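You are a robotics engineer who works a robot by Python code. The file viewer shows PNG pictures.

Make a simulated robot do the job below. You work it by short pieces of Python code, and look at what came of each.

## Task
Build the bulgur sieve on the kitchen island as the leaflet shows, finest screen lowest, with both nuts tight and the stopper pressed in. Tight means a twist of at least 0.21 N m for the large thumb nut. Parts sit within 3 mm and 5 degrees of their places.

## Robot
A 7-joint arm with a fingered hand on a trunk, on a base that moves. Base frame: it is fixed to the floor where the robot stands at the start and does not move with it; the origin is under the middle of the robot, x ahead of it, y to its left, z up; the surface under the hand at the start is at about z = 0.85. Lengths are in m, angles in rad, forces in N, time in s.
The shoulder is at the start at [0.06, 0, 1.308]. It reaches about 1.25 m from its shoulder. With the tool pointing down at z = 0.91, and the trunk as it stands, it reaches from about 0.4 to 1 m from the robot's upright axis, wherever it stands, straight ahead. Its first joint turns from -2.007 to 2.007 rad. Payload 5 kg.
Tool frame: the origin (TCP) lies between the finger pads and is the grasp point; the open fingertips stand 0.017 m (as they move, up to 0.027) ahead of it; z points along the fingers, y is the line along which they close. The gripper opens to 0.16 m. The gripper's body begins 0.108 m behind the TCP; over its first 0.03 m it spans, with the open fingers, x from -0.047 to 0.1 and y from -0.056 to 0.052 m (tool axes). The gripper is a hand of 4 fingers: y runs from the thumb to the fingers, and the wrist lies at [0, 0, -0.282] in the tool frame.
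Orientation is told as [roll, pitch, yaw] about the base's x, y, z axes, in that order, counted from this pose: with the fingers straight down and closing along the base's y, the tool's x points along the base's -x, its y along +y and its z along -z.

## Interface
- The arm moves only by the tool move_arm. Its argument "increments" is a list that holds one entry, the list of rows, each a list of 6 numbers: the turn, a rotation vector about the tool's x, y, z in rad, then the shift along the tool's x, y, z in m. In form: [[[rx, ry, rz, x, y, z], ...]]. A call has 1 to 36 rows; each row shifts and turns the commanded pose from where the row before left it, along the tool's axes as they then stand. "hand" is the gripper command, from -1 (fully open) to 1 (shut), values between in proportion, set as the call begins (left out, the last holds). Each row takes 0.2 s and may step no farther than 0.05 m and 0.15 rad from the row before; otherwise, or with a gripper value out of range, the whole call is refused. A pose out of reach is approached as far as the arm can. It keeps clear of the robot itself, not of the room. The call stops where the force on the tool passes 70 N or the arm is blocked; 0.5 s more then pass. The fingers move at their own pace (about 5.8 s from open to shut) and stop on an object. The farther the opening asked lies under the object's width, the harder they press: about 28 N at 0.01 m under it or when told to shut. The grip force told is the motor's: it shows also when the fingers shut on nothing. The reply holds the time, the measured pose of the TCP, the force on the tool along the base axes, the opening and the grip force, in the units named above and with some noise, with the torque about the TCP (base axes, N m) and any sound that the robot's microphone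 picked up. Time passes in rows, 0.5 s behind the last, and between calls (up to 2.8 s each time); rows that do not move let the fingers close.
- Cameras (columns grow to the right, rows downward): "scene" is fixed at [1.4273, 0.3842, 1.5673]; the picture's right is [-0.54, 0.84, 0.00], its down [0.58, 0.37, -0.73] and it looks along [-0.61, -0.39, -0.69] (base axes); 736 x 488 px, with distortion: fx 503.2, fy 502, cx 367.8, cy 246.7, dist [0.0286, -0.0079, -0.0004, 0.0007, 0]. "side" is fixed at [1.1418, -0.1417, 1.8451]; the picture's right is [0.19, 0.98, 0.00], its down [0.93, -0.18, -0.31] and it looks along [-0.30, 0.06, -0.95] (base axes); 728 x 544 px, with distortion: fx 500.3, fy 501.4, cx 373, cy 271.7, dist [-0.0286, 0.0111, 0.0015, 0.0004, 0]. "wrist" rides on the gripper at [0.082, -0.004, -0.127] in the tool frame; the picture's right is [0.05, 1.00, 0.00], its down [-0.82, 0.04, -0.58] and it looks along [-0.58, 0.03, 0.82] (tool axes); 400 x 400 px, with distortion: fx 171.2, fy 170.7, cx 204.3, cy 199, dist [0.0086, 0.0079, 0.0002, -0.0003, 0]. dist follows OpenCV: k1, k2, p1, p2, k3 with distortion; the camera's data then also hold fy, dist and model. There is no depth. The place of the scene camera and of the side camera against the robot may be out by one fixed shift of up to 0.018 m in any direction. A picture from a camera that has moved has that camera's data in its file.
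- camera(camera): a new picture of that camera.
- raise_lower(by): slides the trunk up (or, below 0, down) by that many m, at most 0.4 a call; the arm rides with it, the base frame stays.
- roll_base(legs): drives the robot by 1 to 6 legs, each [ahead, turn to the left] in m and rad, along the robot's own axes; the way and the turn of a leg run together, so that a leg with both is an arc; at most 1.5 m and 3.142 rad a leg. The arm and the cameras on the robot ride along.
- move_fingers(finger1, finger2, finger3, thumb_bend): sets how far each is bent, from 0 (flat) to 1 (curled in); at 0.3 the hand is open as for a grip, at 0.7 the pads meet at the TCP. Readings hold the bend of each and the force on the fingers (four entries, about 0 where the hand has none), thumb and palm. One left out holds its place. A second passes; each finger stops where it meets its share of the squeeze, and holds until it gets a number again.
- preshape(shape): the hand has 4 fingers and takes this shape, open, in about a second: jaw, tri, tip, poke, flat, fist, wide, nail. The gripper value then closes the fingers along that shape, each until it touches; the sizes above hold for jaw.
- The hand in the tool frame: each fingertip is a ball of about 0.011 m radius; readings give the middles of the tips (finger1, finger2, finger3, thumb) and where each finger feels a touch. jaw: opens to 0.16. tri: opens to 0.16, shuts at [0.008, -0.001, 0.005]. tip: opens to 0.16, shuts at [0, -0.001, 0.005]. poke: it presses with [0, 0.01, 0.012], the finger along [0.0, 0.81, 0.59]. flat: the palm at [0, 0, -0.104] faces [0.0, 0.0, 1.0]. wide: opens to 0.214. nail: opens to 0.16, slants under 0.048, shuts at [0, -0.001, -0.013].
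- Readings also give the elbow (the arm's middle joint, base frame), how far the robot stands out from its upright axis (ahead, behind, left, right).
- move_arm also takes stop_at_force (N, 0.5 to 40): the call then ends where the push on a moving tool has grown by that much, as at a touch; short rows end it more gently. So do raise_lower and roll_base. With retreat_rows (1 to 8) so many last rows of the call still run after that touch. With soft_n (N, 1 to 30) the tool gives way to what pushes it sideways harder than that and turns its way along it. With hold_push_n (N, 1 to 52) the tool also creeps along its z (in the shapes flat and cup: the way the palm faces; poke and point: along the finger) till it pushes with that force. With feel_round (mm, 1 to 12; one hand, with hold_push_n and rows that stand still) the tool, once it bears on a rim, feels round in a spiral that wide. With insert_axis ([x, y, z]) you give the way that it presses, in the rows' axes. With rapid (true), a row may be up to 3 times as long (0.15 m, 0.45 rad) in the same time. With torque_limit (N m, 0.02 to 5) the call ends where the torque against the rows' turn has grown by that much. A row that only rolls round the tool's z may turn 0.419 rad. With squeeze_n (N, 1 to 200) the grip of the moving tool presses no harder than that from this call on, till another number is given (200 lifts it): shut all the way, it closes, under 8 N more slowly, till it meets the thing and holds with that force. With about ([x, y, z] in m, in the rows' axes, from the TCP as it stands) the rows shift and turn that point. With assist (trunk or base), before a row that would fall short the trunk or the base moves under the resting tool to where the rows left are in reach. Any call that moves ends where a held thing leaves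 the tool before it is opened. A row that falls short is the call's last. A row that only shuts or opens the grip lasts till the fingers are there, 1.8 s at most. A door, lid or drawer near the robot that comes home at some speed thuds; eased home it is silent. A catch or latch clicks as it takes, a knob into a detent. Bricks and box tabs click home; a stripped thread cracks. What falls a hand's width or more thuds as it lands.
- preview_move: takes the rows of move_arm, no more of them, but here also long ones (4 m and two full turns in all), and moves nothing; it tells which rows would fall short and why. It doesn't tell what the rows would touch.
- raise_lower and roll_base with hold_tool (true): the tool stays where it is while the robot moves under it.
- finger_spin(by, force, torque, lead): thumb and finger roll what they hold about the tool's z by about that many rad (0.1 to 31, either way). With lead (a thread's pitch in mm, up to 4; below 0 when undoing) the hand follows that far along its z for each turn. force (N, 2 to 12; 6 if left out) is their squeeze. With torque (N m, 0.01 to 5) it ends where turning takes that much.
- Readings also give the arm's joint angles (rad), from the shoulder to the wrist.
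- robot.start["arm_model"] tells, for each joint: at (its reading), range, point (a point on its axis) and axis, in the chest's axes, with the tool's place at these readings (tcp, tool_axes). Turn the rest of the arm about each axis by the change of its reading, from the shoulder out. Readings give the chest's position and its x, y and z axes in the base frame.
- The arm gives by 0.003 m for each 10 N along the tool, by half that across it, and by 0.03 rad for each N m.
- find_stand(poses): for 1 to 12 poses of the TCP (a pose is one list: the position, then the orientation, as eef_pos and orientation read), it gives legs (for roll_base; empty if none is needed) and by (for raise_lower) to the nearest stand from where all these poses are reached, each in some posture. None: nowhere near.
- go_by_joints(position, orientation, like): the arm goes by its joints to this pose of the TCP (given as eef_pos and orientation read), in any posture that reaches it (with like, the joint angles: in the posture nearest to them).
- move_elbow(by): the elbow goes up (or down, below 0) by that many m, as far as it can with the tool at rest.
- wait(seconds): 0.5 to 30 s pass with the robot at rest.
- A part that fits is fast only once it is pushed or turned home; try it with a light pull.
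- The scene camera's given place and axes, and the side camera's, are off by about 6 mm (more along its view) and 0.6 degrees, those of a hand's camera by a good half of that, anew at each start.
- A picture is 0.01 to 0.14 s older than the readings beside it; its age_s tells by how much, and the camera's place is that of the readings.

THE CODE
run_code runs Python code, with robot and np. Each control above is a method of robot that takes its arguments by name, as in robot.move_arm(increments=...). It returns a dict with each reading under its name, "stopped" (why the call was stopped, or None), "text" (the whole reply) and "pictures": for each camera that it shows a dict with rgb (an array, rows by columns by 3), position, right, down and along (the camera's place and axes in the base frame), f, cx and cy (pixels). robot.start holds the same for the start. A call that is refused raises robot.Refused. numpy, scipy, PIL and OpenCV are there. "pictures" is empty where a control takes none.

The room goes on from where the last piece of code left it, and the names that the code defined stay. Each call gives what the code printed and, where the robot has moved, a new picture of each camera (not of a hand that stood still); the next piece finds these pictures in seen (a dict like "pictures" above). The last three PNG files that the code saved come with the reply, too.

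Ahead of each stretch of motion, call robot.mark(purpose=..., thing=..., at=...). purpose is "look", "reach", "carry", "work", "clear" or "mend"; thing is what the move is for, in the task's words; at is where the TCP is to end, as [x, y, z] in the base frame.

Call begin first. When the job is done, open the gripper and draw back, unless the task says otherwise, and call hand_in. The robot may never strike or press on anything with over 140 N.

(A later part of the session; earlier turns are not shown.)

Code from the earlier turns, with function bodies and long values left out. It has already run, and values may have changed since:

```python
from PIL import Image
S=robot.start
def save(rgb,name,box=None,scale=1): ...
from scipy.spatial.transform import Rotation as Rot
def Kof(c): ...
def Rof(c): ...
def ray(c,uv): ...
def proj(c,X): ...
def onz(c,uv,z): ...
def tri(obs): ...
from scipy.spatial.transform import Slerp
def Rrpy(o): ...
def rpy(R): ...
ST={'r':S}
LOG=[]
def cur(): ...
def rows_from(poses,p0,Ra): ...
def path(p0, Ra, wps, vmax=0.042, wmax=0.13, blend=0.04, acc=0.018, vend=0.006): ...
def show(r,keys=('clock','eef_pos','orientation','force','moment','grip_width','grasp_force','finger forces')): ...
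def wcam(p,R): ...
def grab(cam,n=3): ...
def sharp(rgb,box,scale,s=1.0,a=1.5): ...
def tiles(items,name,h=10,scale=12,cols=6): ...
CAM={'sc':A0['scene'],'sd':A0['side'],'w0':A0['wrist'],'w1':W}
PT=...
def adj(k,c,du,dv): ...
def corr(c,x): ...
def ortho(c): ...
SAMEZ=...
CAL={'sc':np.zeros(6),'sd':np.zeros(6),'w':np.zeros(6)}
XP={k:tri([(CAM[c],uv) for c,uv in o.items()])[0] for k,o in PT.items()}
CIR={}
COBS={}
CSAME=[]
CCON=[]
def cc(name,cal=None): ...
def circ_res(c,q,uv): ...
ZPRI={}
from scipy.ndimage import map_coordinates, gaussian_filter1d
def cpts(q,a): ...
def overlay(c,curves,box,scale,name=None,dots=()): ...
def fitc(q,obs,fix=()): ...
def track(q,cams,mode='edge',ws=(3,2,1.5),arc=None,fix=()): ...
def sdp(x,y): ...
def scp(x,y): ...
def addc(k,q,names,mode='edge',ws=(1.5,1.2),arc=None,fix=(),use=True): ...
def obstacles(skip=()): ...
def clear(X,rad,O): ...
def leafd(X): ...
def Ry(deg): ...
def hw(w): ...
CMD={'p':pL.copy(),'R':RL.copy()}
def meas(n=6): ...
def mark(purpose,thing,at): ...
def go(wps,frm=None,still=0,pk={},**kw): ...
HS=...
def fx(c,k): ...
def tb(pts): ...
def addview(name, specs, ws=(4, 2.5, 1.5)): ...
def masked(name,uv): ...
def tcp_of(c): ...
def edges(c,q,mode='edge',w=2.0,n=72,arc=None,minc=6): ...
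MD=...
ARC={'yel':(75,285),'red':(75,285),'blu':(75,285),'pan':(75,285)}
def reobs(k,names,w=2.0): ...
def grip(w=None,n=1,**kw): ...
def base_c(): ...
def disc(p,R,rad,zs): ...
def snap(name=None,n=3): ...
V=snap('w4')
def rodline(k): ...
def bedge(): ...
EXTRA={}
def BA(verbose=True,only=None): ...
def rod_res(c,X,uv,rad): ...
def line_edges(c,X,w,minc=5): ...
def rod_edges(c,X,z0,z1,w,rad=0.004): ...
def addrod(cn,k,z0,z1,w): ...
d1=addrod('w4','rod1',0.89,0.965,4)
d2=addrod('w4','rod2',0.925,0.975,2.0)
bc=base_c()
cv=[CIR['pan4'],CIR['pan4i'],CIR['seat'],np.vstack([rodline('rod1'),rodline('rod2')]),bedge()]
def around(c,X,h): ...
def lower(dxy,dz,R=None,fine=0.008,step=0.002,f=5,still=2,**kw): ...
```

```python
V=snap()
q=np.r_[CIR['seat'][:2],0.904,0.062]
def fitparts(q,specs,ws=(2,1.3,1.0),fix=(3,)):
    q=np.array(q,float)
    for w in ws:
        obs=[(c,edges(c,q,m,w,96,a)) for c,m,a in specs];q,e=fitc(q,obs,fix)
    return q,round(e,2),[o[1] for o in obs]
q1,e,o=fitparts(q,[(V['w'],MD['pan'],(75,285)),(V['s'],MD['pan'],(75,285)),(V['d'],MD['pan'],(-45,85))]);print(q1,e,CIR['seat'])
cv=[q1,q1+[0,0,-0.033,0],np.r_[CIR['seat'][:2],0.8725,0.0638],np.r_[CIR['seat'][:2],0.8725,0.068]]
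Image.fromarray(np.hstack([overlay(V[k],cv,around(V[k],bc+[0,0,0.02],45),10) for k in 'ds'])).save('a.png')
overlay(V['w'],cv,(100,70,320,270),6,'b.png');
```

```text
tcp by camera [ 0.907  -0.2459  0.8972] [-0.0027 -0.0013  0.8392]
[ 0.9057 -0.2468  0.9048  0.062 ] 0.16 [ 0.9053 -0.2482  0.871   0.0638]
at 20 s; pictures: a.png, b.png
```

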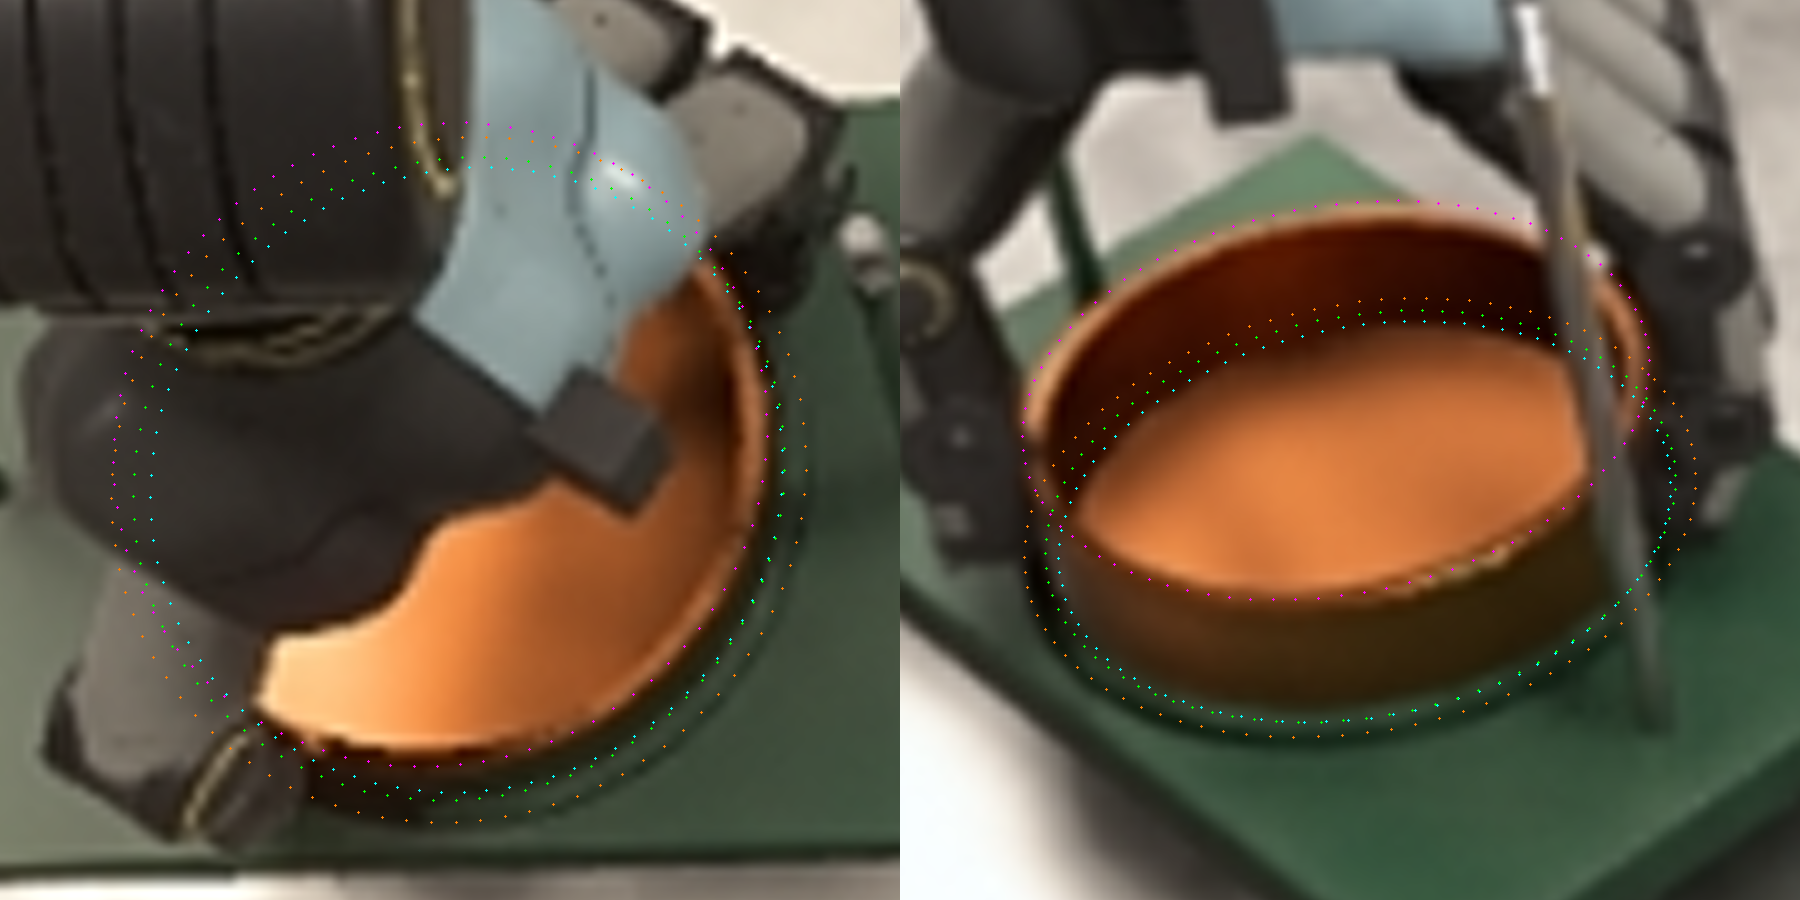

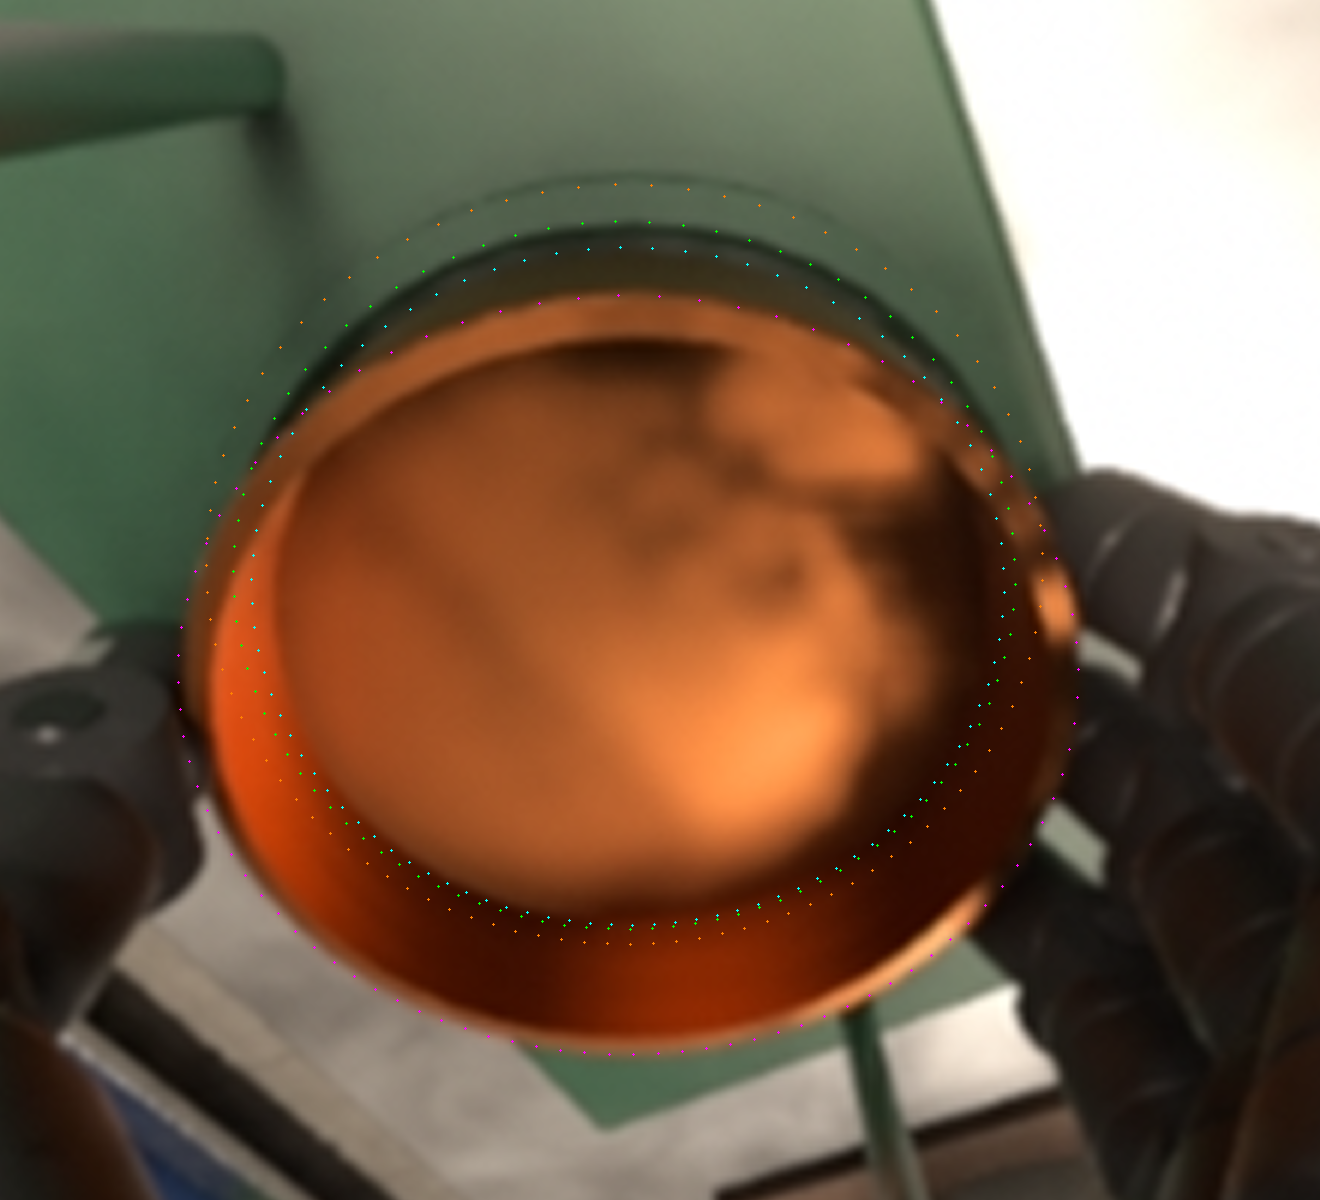

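```python
mark('clear','pan',CMD['p']+[0,0,0.19])
r=grip(0.151)
def check(wps,O,held=None,**pk):
    ps=path(CMD['p'],CMD['R'],wps,**pk)
    out=[(round(float(leafd(p+HS@R_.T).min()),3),clear(p+HS@R_.T,.015,O)[0])+((clear(disc(p,R_,*held),0,O)[0],) if held else ()) for p,R_ in ps]
    print(len(ps),'min clear',np.min(out,0));return np.min(out,0)
p0=CMD['p'].copy();R=Ry(-153);tp=np.r_[CIR['yel'][:2],0.925]+0.001*R[:,1]
wps=[(np.r_[p0[:2],1.095],Ry(48)),([0.865,-0.09,1.11],Ry(-45)),(np.r_[tp[:2],1.01],Ry(-140)),(tp,R)]
pk=dict(blend=0.04,wmax=0.22)
m=check(wps,{'rods':obstacles()['rods']},**pk)
mark('reach','yellow (finest) screen',tp)
try: r=go(wps,pk=pk)
except robot.Refused as e: print('refused',e)
```

```text
stopped: None | clock=21.9 | eef_pos=[0.9069, -0.2462, 0.897] | orientation=[-0.005, 0.0, 0.839] | force=[0.1, 0.0, -0.3] | moment=[-0.02, 0.0, 0.02] | grip_width=0.1512 | grasp_force=0.1 | finger forces=[0.0, 0.1, 0.1, 0.0, 0.0, 0.1]
  tips [[0.0299, 0.0858, 0.0059], [0.0001, 0.0876, 0.0057], [-0.0304, 0.0866, 0.0061], [0.0, -0.0887, 0.0041]] [0.32, 0.32, 0.32, 0.32]
   ['mean force: [-0.02, 0.04, -0.13]']
25 min clear [0.084  0.0269]
refused row 7 steps farther than a row can; nothing moved
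at 22 s; pictures: scene, wrist, side
```

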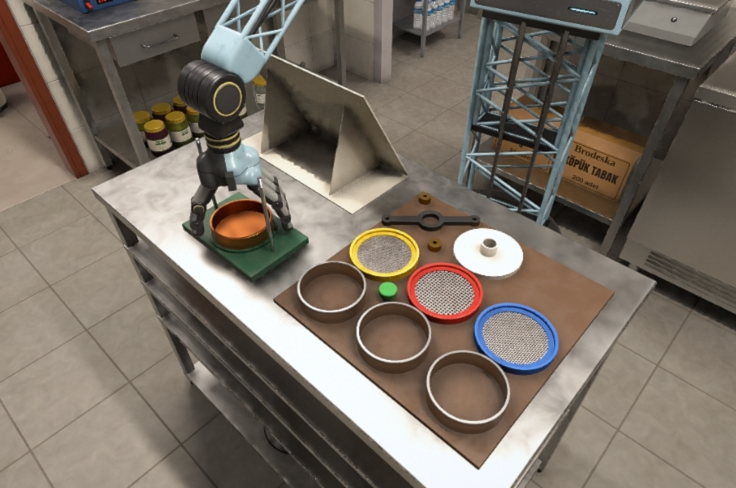

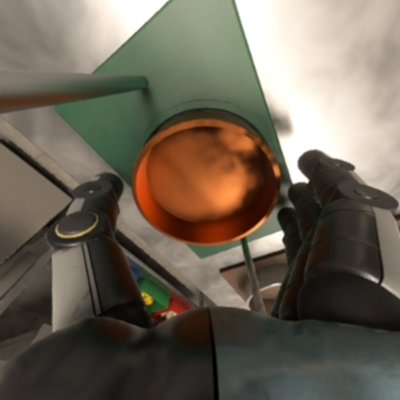

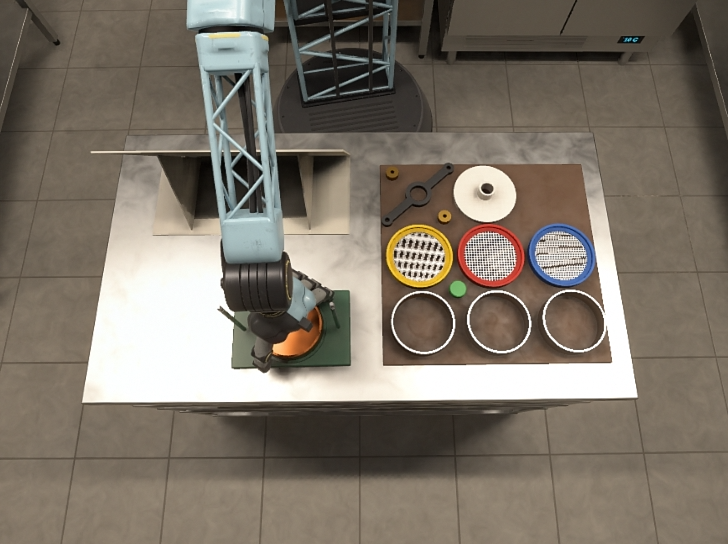

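```python
V5=snap()
pk=dict(blend=0.04,wmax=0.148,vmax=0.046)
m=check(wps,{'rods':obstacles()['rods']},**pk)
r=go(wps,pk=pk);print(r['joint angles'],r['fingertips'])
V=snap('w6')
overlay(V['w'],[CIR[k] for k in('yel','lid','spi','red','ringA','stopc','nut2c')]+[[XP[k] for k in('nut1','nut2','barA','barB','mat0','lfF1','lfBR')]],(0,0,400,300),4,'a.png');
```

```text
tcp by camera [ 0.9075 -0.2461  0.8964] [-0.0052 -0.0011  0.8406]
31 min clear [0.084  0.0269]
stopped: None | clock=28.6 | eef_pos=[0.8021, 0.0282, 0.9252] | orientation=[0.001, -0.003, -2.663] | force=[-0.1, -0.2, 0.3] | moment=[0.0, -0.02, 0.0] | grip_width=0.1512 | grasp_force=0.1 | finger forces=[0.0, 0.1, 0.0, 0.1, 0.0, 0.0]
  rows 31 err [-0.0019 -0.001   0.0002] [-0.0023  0.0022  0.0074]
[-0.314, 1.021, -0.414, 1.539, 0.559, 0.703, 0.735] [[0.0299, 0.0858, 0.0059], [0.0004, 0.0859, 0.0056], [-0.0304, 0.0866, 0.0061], [-0.0007, -0.0886, 0.0038]]
tcp by camera [0.8038 0.0294 0.9247] [ 0.0022 -0.0025 -2.6618]
at 29 s; pictures: scene, wrist, side, a.png
```

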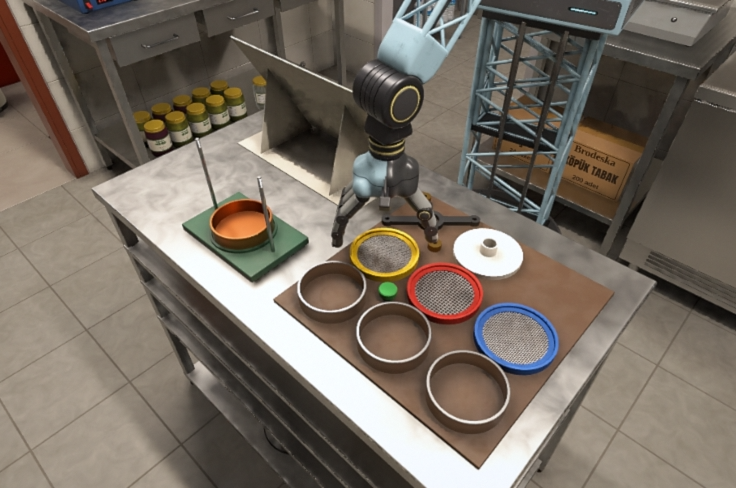

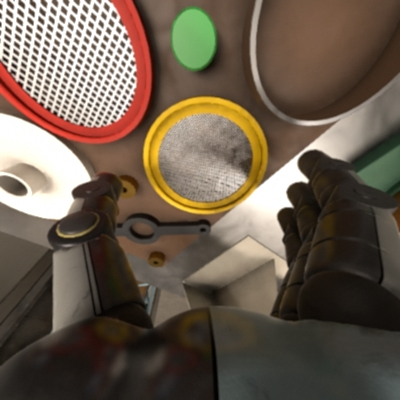

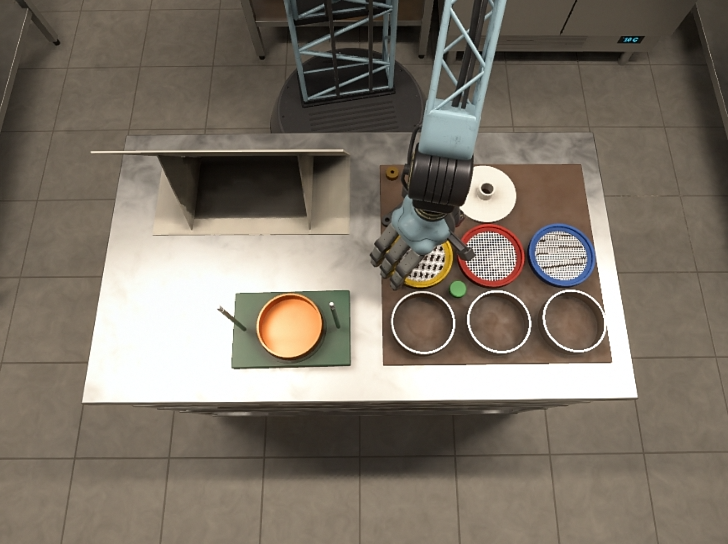

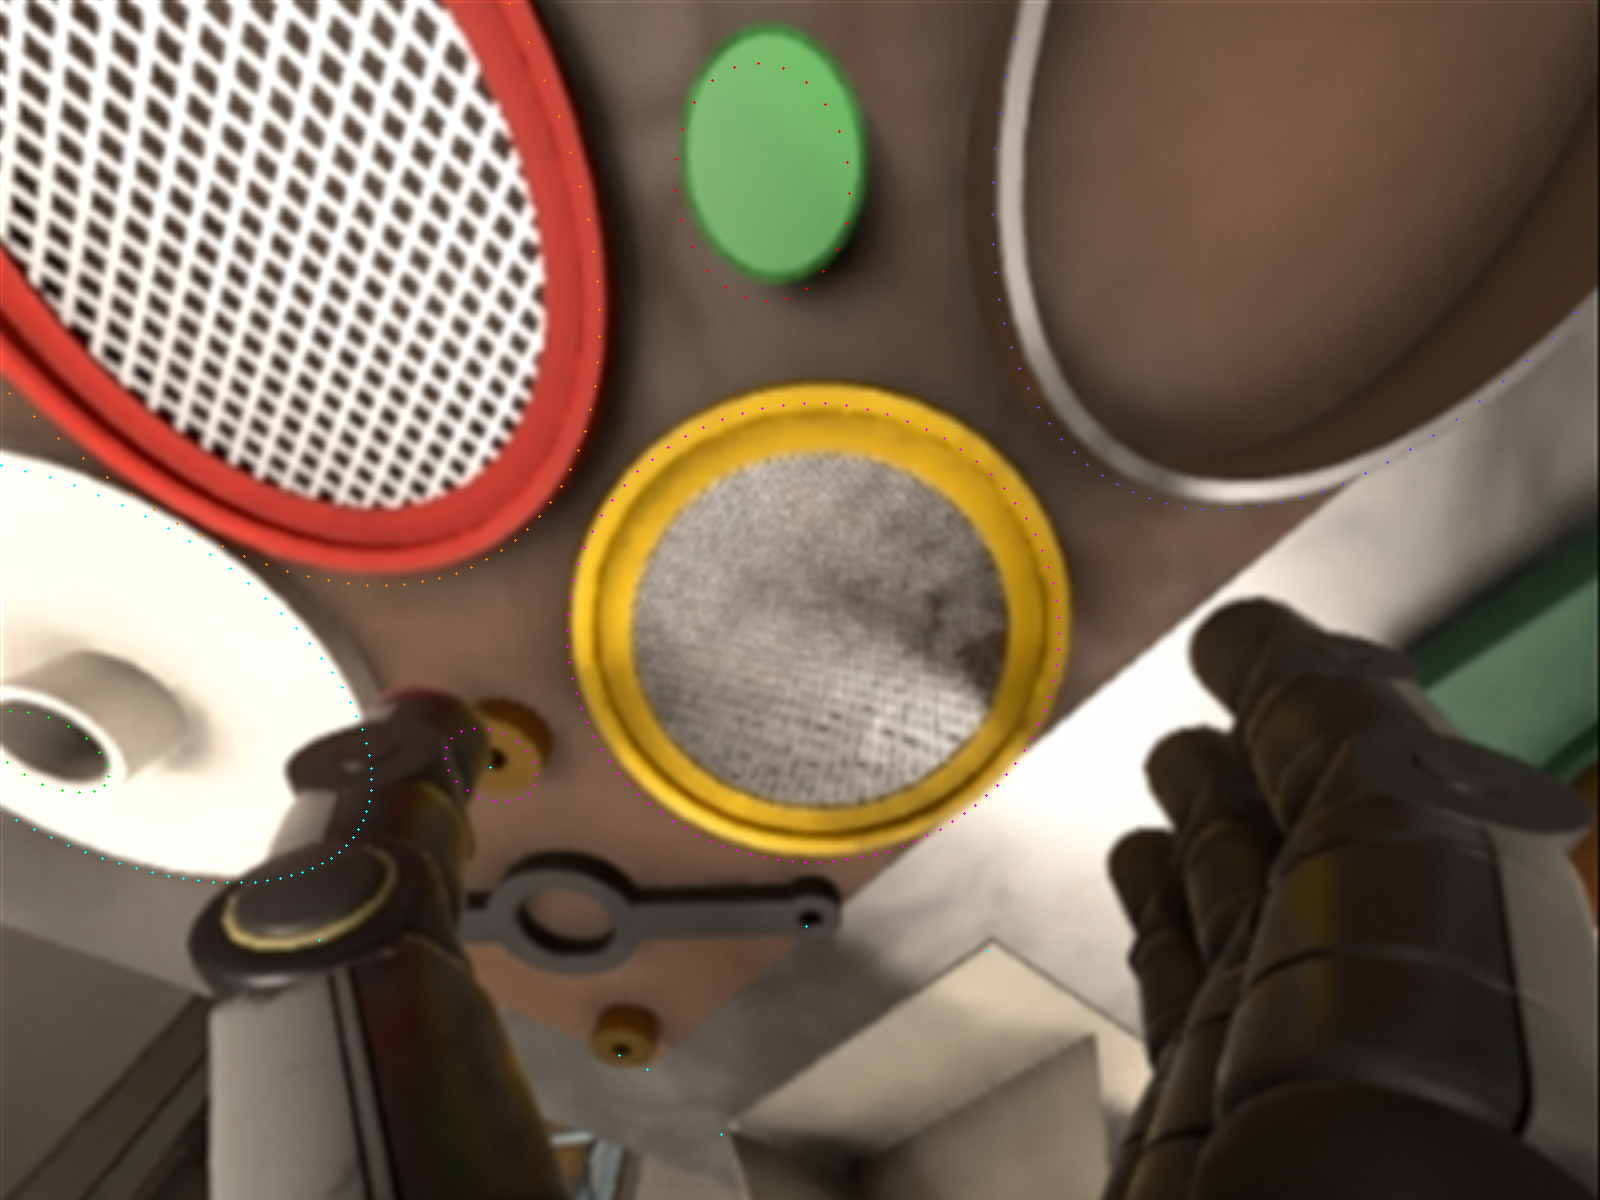

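```python
PT['nut1']['w6']=(155.3,262);PT['barA']['w6']=(202.7,229.3);PT['lfF1']['w6']=(248.2,235)
for k in('w4rod1','w4rod2'):
    cn,keys,fn=EXTRA[k];a,b=fn.__defaults__;c=cc(cn);X=XP[keys[0]]
    a=a[np.abs(rod_res(c,X,a,.004))<0.7];b=b[np.abs(rod_res(c,X,b,.004))<0.7];fn.__defaults__=(a,b)
COBS['pan4i'].pop('w4')
c=cc('w6');c['position']=c['position']-0.004*V['R'][:,0]-0.001*V['R'][:,1]
ks=('yel','lid','red','ringA','stopc','spi')
for k in ks:
    v=edges(c,CIR[k],MD[k],3,96,None if k=='yel' else ARC.get(k));v=v[~masked('w6',v)];COBS[k]['w6']=v
BA(False)
for k in ks: reobs(k,['w6'],1.6)
v=edges(cc('w6'),CIR['yel'],MD['yel'],1.6,96);COBS['yel']['w6']=v
for k in('lid','red','blu'): reobs(k,['w3'],2)
BA(only=['sc','sd','w','w0','w1','w2','w3','w4','w6','rod1','rod2','seat','pan4','b0','yel','mat1','stopc','ringA','lid','red','nut1','barA','lfF1'])
overlay(cc('w6'),[CIR[k] for k in ks],(0,0,400,300),4,'a.png',dots=[COBS[k]['w6'] for k in ks if 'w6' in COBS[k]])
V=snap();bc=base_c()
q1,e,o=fitparts(np.r_[CIR['seat'][:2],0.904,0.062],[(V['s'],MD['pan'],(75,285)),(V['d'],MD['pan'],None)]);print('pan',q1,e,CIR['seat'])
print(fitparts(q1,[(fx(V5['wrist'],'w'),MD['pan'],None)])[:2])
cv=[q1,q1+[0,0,-0.035,0],np.r_[CIR['seat'][:2],0.8725,0.0638],np.r_[CIR['seat'][:2],0.8725,0.068]]
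Image.fromarray(np.hstack([overlay(V[k],cv,around(V[k],bc+[0,0,0.02],45),10) for k in 'ds'])).save('b.png')
```

```text
cost 137.2 4
cost 132.4 3
sc [ 0.0156 -0.0016  0.0055 -0.0057 -0.0058 -0.0005] [0.0014 0.002  0.0017 0.0014 0.0013 0.001 ]
sd [ 0.0104 -0.0082  0.0102  0.0022 -0.0002 -0.0118] [0.0017 0.0017 0.0021 0.0016 0.0015 0.0012]
w [-0.0016 -0.0009 -0.002  -0.0008  0.0038  0.0039] [0.0004 0.0012 0.0015 0.0014 0.0013 0.0012]
w0 [ 0.0004  0.0002 -0.0002 -0.0004  0.0009 -0.0018] [0.0004 0.0004 0.0004 0.0011 0.001  0.001 ]
w1 [ 0.0004 -0.0002  0.0001  0.0006  0.002   0.0012] [0.0005 0.0005 0.0004 0.0014 0.0012 0.0013]
w2 [-0.0001  0.0001  0.0005 -0.     -0.0015  0.0003] [0.0004 0.0004 0.0003 0.0012 0.0011 0.0011]
w3 [-0.0001 -0.0004 -0.0003  0.0003  0.0003 -0.0004] [0.0004 0.0004 0.0004 0.0013 0.0013 0.0013]
w4 [-0.0004 -0.0001 -0.0004  0.0001 -0.0007  0.0001] [0.0005 0.0005 0.0004 0.0014 0.0014 0.0014]
w6 [-0.0001  0.0002  0.0002 -0.0006 -0.0006  0.001 ] [0.0005 0.0004 0.0004 0.0013 0.0013 0.0011]
nut1 [0.6058 0.0127 0.872 ] [0.0006 0.0005 0.0019] {'sd': [-0.0, 0.2], 'sc': [0.1, 0.1], 'w0': [0.1, 0.1], 'w1': [0.1, -0.1], 'w6': [0.2, 0.3]}
barA [ 0.7141 -0.0195  0.8694] [0.0007 0.0006 0.002 ] {'sd': [0.0, 0.1], 'sc': [0.0, -0.0], 'w0': [0.0, -0.0], 'w6': [0.0, 0.1]}
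mat1 [0.6514 0.4346 0.8552] [0.0006 0.0007 0.0019] {'sd': [-0.5, 0.0], 'sc': [0.1, 0.6], 'w0': [0.5, 0.1], 'w2': [-0.1, -0.3]}
lfF1 [ 0.7246 -0.1024  0.8517] [0.0009 0.0008 0.0022] {'sd': [0.2, 0.0], 'sc': [-0.2, 0.4], 'w6': [-0.0, 0.4]}
rod1 [ 0.8937 -0.3387  1.0472] [0.0006 0.0005 0.002 ] {'sd': [-0.5, -0.1], 'sc': [0.0, 0.8]}
rod2 [ 0.9206 -0.1574  1.0469] [0.0005 0.0005 0.002 ] {'sd': [-0.2, 0.1], 'sc': [0.1, 0.4], 'w0': [-0.6, 0.4]}
b0 [ 0.8165 -0.3503  0.868 ] [0.0008 0.0008 0.002 ] {'sd': [-0.2, -0.1], 'sc': [-0.2, 0.3]}
ringA [0.9456 0.0064 0.8892 0.06  ] [0.0004 0.0004 0.0019 0.0001] {'sd': 0.16, 'sc': 0.18, 'w6': 0.78}
yel [0.8055 0.0302 0.8745 0.0682] [0.0004 0.0004 0.0019 0.0002] {'sd': 0.11, 'sc': 0.17, 'w6': 0.31}
red [0.8305 0.1753 0.8746 0.0683] [0.0004 0.0004 0.0019 0.0002] {'sd': 0.08, 'sc': 0.28, 'w0': 0.23, 'w2': 0.08, 'w6': 0.14, 'w3': 0.28}
lid [0.6903 0.1996 0.8693 0.0675] [0.0004 0.0004 0.0019 0.0001] {'sd': 0.13, 'sc': 0.11, 'w0': 0.1, 'w2': 0.17, 'w6': 0.12, 'w3': 0.13}
seat [ 0.9071 -0.2481  0.8707  0.0638] [0.0005 0.0005 0.002  0.0004] {'sc': 0.16, 'sd': 0.13}
stopc [0.8901 0.0903 0.8785 0.016 ] [0.0004 0.0004 0.0019 0.0001] {'sd': 0.17, 'sc': 0.42, 'w0': 0.35, 'w6': 0.3}
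pan4 [ 0.9063 -0.2511  0.9323  0.0619] [0.0005 0.0005 0.002  0.0002] {'w4': 0.41, 'sc4': 0.3, 'sd4': 0.14}
{'w4rod1': 1.0, 'w4rod2': 4.8, 'scrod1': 3.6, 'sdrod1': 2.3, 'scrod2': 4.6, 'sdrod2': 1.2, 'pz': 0.0, 'ctr': 1.3}
tcp by camera [0.8038 0.0294 0.9247] [ 0.0022 -0.0025 -2.6618]
pan [ 0.9081 -0.2476  0.9039  0.062 ] 0.1 [ 0.9071 -0.2481  0.8707  0.0638]
(array([ 0.9072, -0.2463,  0.9037,  0.062 ]), 0.18)
at 29 s; pictures: a.png, b.png
```

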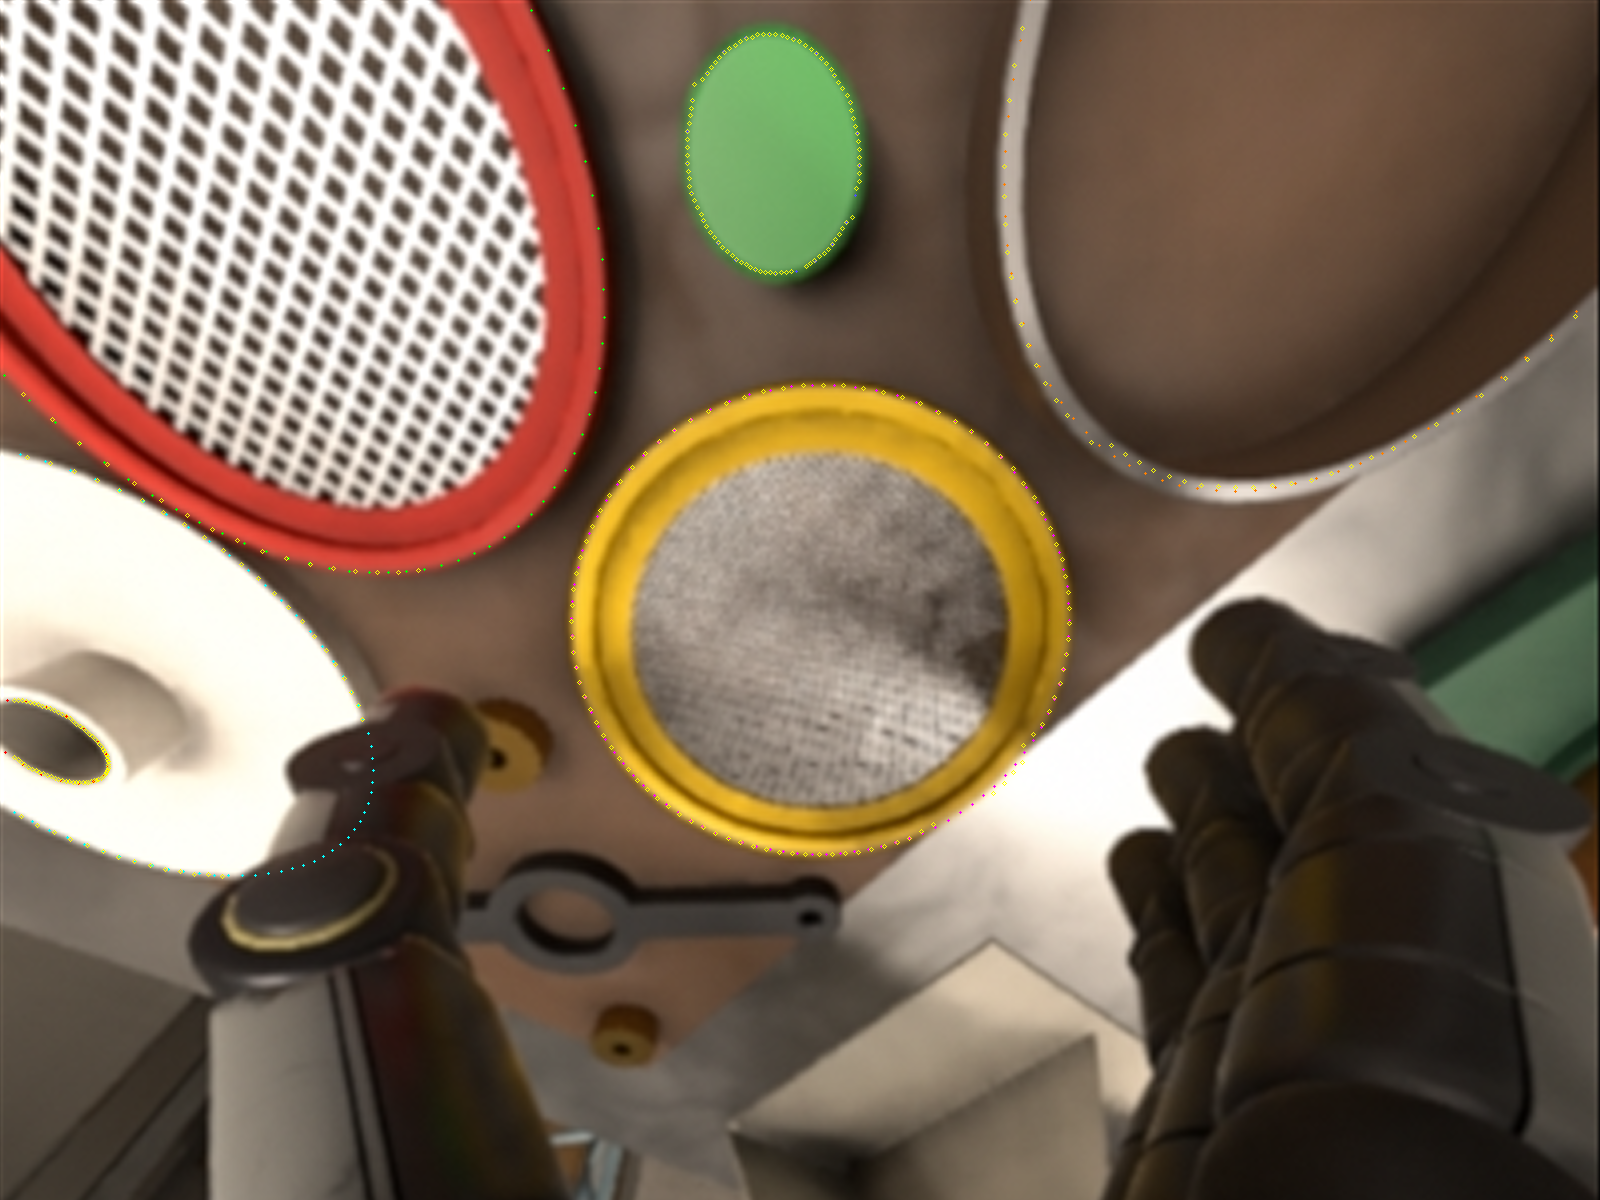

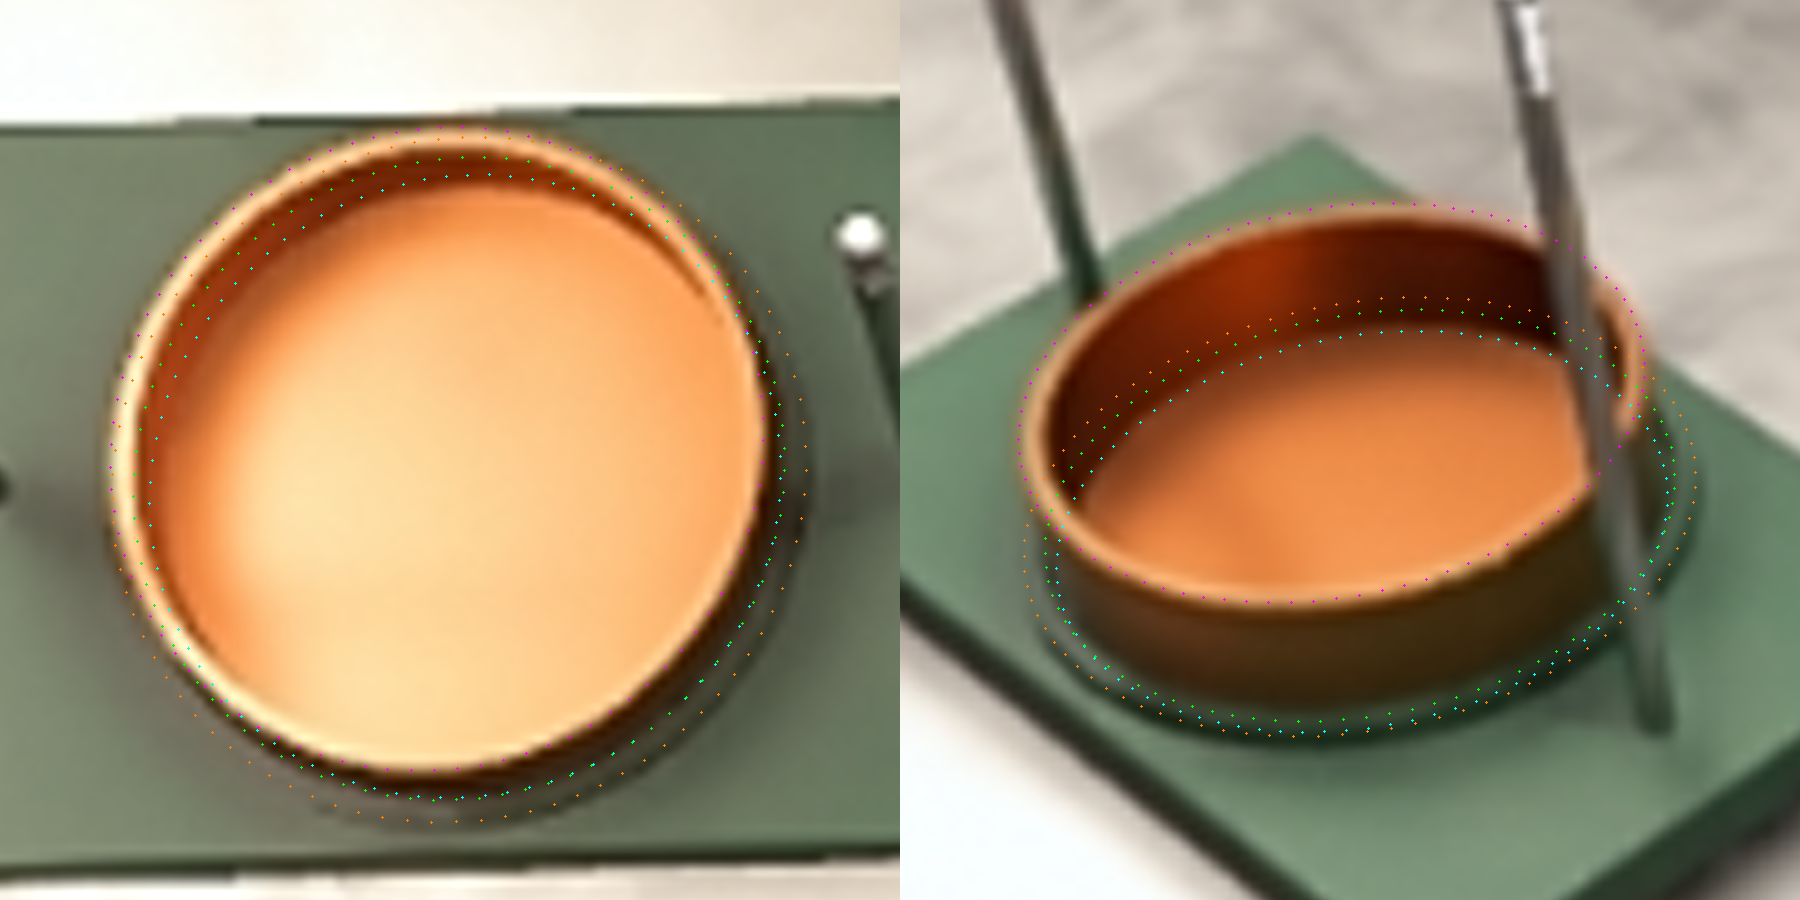

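```python
def Rl(deg): return Rrpy([0,0,np.radians(deg)]) @ Rot.from_rotvec([-0.011,0,0]).as_matrix()
R=Rl(-153);print(rpy(R))
tp=np.r_[CIR['yel'][:2],0.8735]+0.001*R[:,1]
print(clear(tp+np.array(r['fingertips'])@R.T,.011,obstacles(['pan'])),clear(tp+np.array(r['fingertips'])@R.T,.011,obstacles(['pan','yel'])))
mark('reach','yellow (finest) screen',tp)
r=lower((tp-CMD['p'])[:2],CMD['p'][2]-tp[2],R=R,fine=0.004,f=4,still=0)
if not r['stopped']: r=grip(squeeze_n=14)
V=snap()
q,e,o=fitparts(CIR['yel'],[(V['w'],MD['yel'],None)]);print(q,e,V['R'].T@(q[:3]-V['p']))
overlay(V['s'],[],around(V['s'],CIR['yel'],60),10,'a.png');
```

```text
[ 0.011   0.     -2.6704]
(0.008, 'yel') (0.0111, 'ringA')
stopped: stopped in row 12: the force on the tool changed by as much as was asked; the commanded pose now lies on the row's line, as far along as the tool got | clock=31.7 | eef_pos=[0.8052, 0.0285, 0.8764] | orientation=[0.005, -0.001, -2.669] | force=[0.3, -0.3, 2.8] | moment=[0.02, 0.0, 0.02] | grip_width=0.151 | grasp_force=0.1 | finger forces=[0.2, 0.0, 0.0, 0.0, 1.3, 0.0]
   ['touch: [-, -, -, [-0.0002, -0.0879, 0.0166]]', "stopped in row 12: the force on the tool changed by as much as was asked; the commanded pose now lies on the row's line, as far along as the tool got"]
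  err [-0.0007 -0.0008  0.0029]
tcp by camera [0.8052 0.0285 0.8762] [ 0.0077 -0.0041 -2.6692]
[0.8044 0.0288 0.8751 0.0682] 0.09 [-0.0006 -0.0006  0.0011]
at 32 s; pictures: scene, wrist, side, a.png
```

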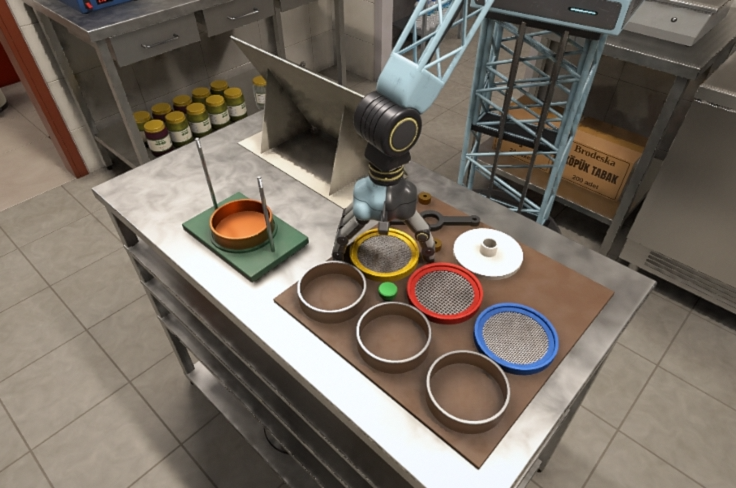

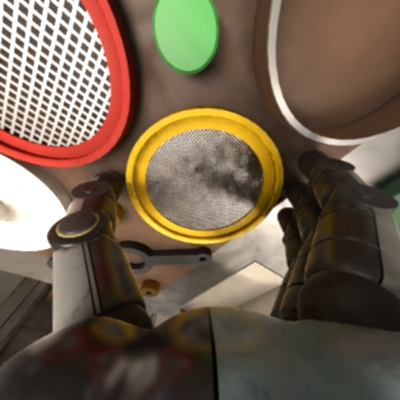

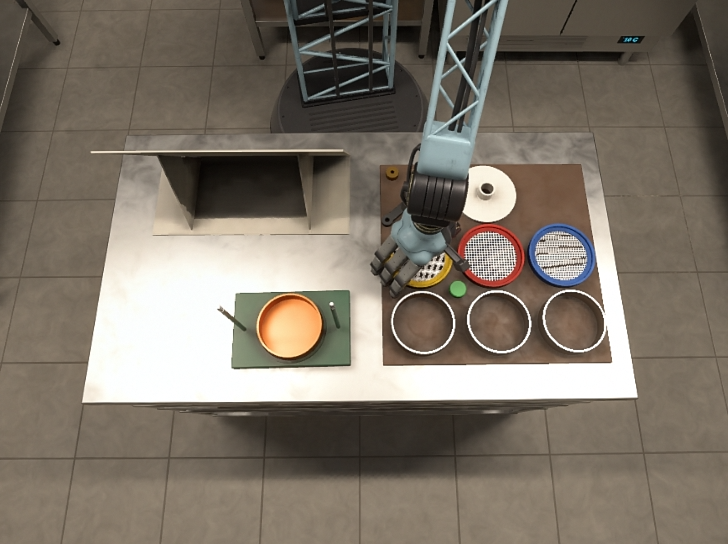

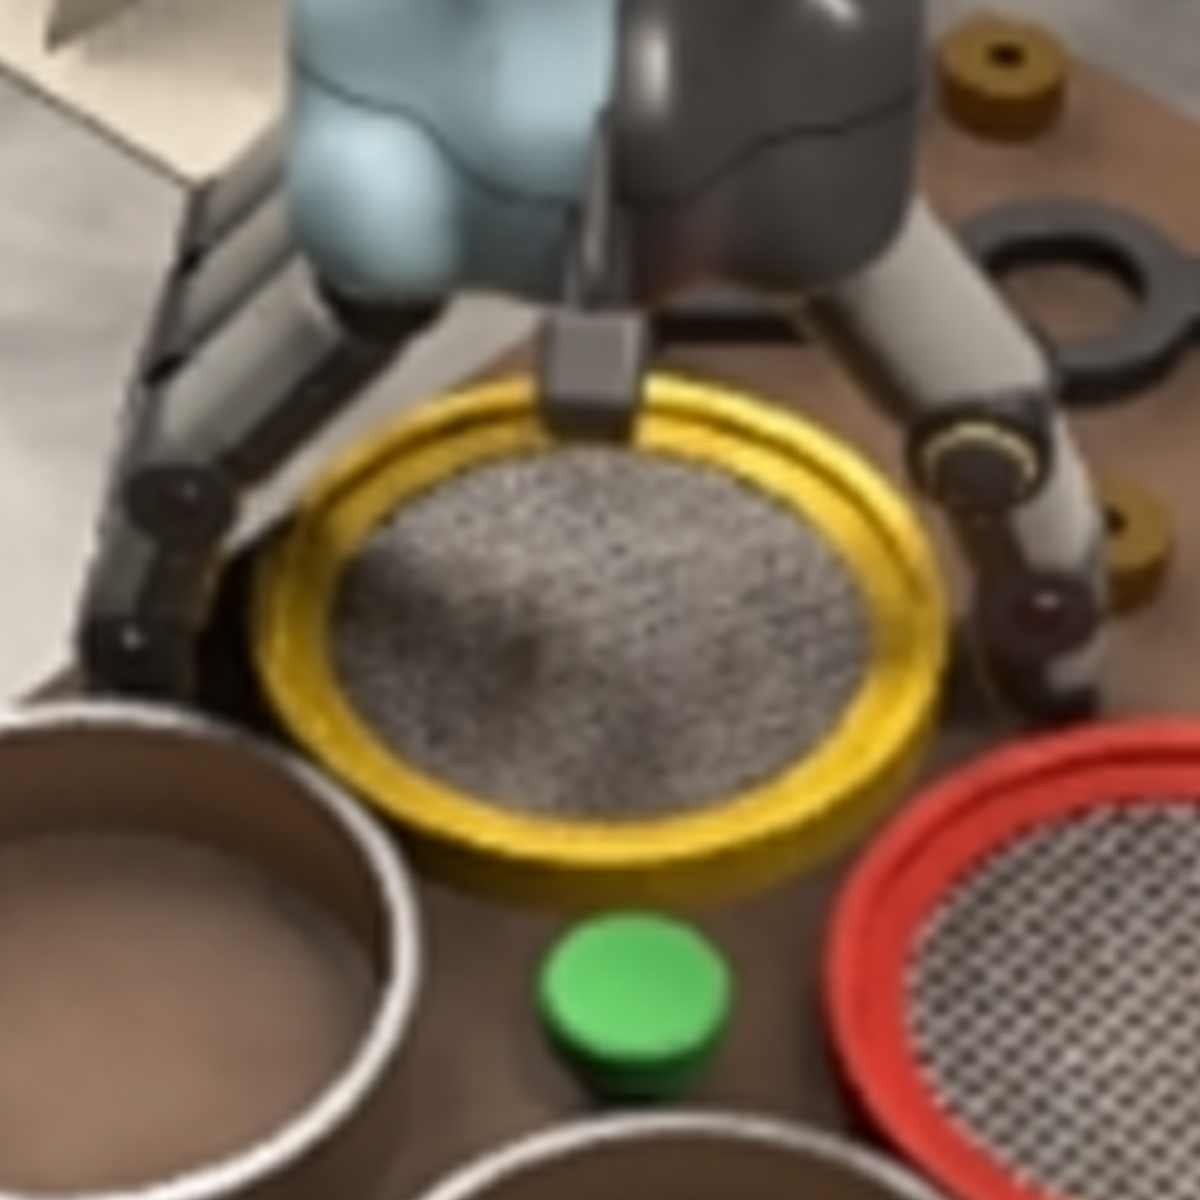

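```python
def step(dp,R=None,n=1,still=0,**kw):
    p0,Ra=CMD['p'],CMD['R'];R=Ra if R is None else R;sl=Slerp([0,1],Rot.from_matrix(np.array([Ra,R])))
    poses=[(p0+np.array(dp)*(i+1)/n,sl((i+1)/n).as_matrix()) for i in range(n)]
    r=robot.move_arm(increments=[rows_from(poses,p0,Ra)+[[0.]*6]*still],**kw);ST['r']=r;LOG.append(r);show(r)
    print('  ',[l for l in r['text'].split('\n') if l.split(':')[0] not in S and not l.startswith('joints allow')],r['fingertips'])
    CMD['p'],CMD['R']=poses[-1][0].copy(),R.copy()
    if r['stopped']: CMD['p'],CMD['R']=cur()
    return r
r=step([0,0,0.0006],still=4,hand=1.0,squeeze_n=14)
V=snap()
q,e,o=fitparts(CIR['yel'],[(V['w'],MD['yel'],None)]);print(q,e,V['R'].T@(q[:3]-V['p']))
```

```text
stopped: None | clock=34.7 | eef_pos=[0.8046, 0.0286, 0.8775] | orientation=[0.017, -0.002, -2.669] | force=[0.1, -0.2, 3.9] | moment=[-0.02, 0.05, 0.02] | grip_width=0.1227 | grasp_force=13.7 | finger forces=[6.0, 6.3, 3.4, 0.0, 15.6, 0.0]
   ['mean force: [0.39, 0.15, 2.8]', 'touch: [[0.027, 0.0597, 0.0058], [-0.001, 0.067, 0.0055], [-0.0271, 0.0698, 0.0131], [-0.0006, -0.0708, 0.0038]]'] [[0.0298, 0.0674, 0.006], [0.0, 0.0743, 0.0061], [-0.0299, 0.07, 0.0075], [-0.0001, -0.0791, 0.0049]]
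tcp by camera [0.8076 0.0293 0.8776] [ 0.019  -0.0035 -2.6696]
[0.807  0.0289 0.8763 0.0682] 0.14 [-0.0008  0.      0.0013]
at 35 s; pictures: scene, wrist, side
```

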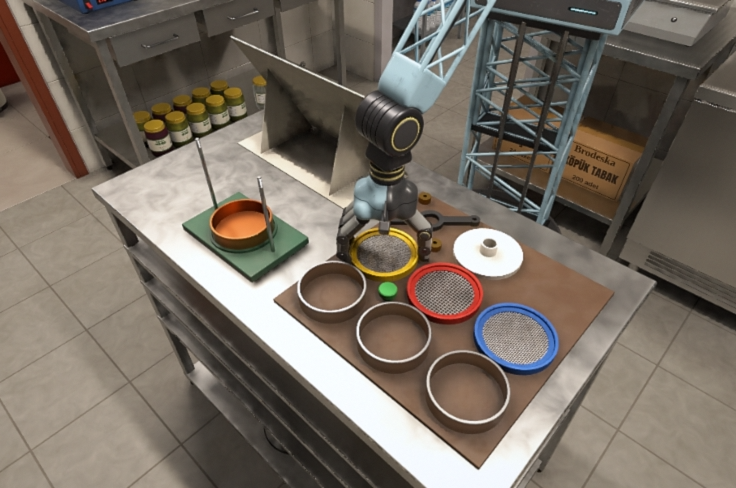

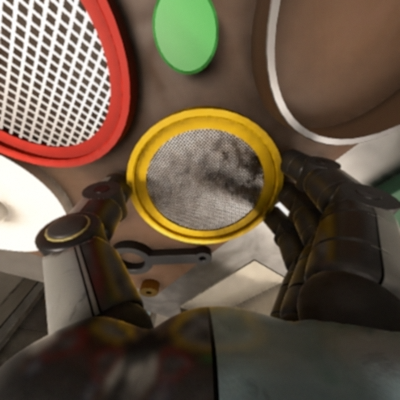

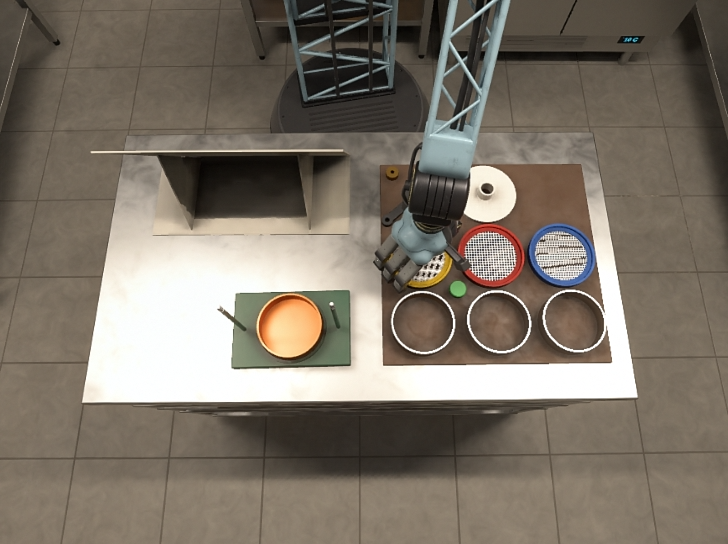

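```python
SC=CIR['seat'][:2].copy();R=Rl(-131.5);tp=np.r_[0.9076,-0.2474,0.937]+0.001*R[:,1]
mark('carry','yellow (finest) screen',np.r_[tp[:2],0.917])
r=step([0,0,0.024],n=3)
ff=r['finger forces']
if min(ff[:3])>2 and not r['stopped']:
    p0=CMD['p'].copy()
    wps=[(p0+[0,0,0.10],Rl(-153)),([0.865,-0.085,1.10],Rl(-140)),(np.r_[tp[:2],1.105],R),(tp,R)]
    m=check(wps,{'rods':obstacles()['rods']},(.068,[0,.018]),blend=0.045)
    if m.min()>0.015: r=go(wps,pk=dict(blend=0.045),still=2);print(r['fingertips'])
```

```text
stopped: None | clock=35.8 | eef_pos=[0.806, 0.0284, 0.9002] | orientation=[0.017, -0.002, -2.671] | force=[-0.2, 0.0, 0.0] | moment=[-0.01, -0.01, -0.02] | grip_width=0.1226 | grasp_force=14.2 | finger forces=[6.1, 6.3, 2.0, 0.1, 14.8, 0.1]
   ['touch: [[0.0273, 0.0605, 0.0058], [-0.0016, 0.0672, 0.0062], [-0.0265, 0.0622, 0.0069], [0.0002, -0.0688, 0.0021]]'] [[0.0298, 0.0674, 0.006], [0.0, 0.0743, 0.0061], [-0.0299, 0.07, 0.0075], [-0.0001, -0.0791, 0.0049]]
at 36 s; pictures: scene, wrist, side
```

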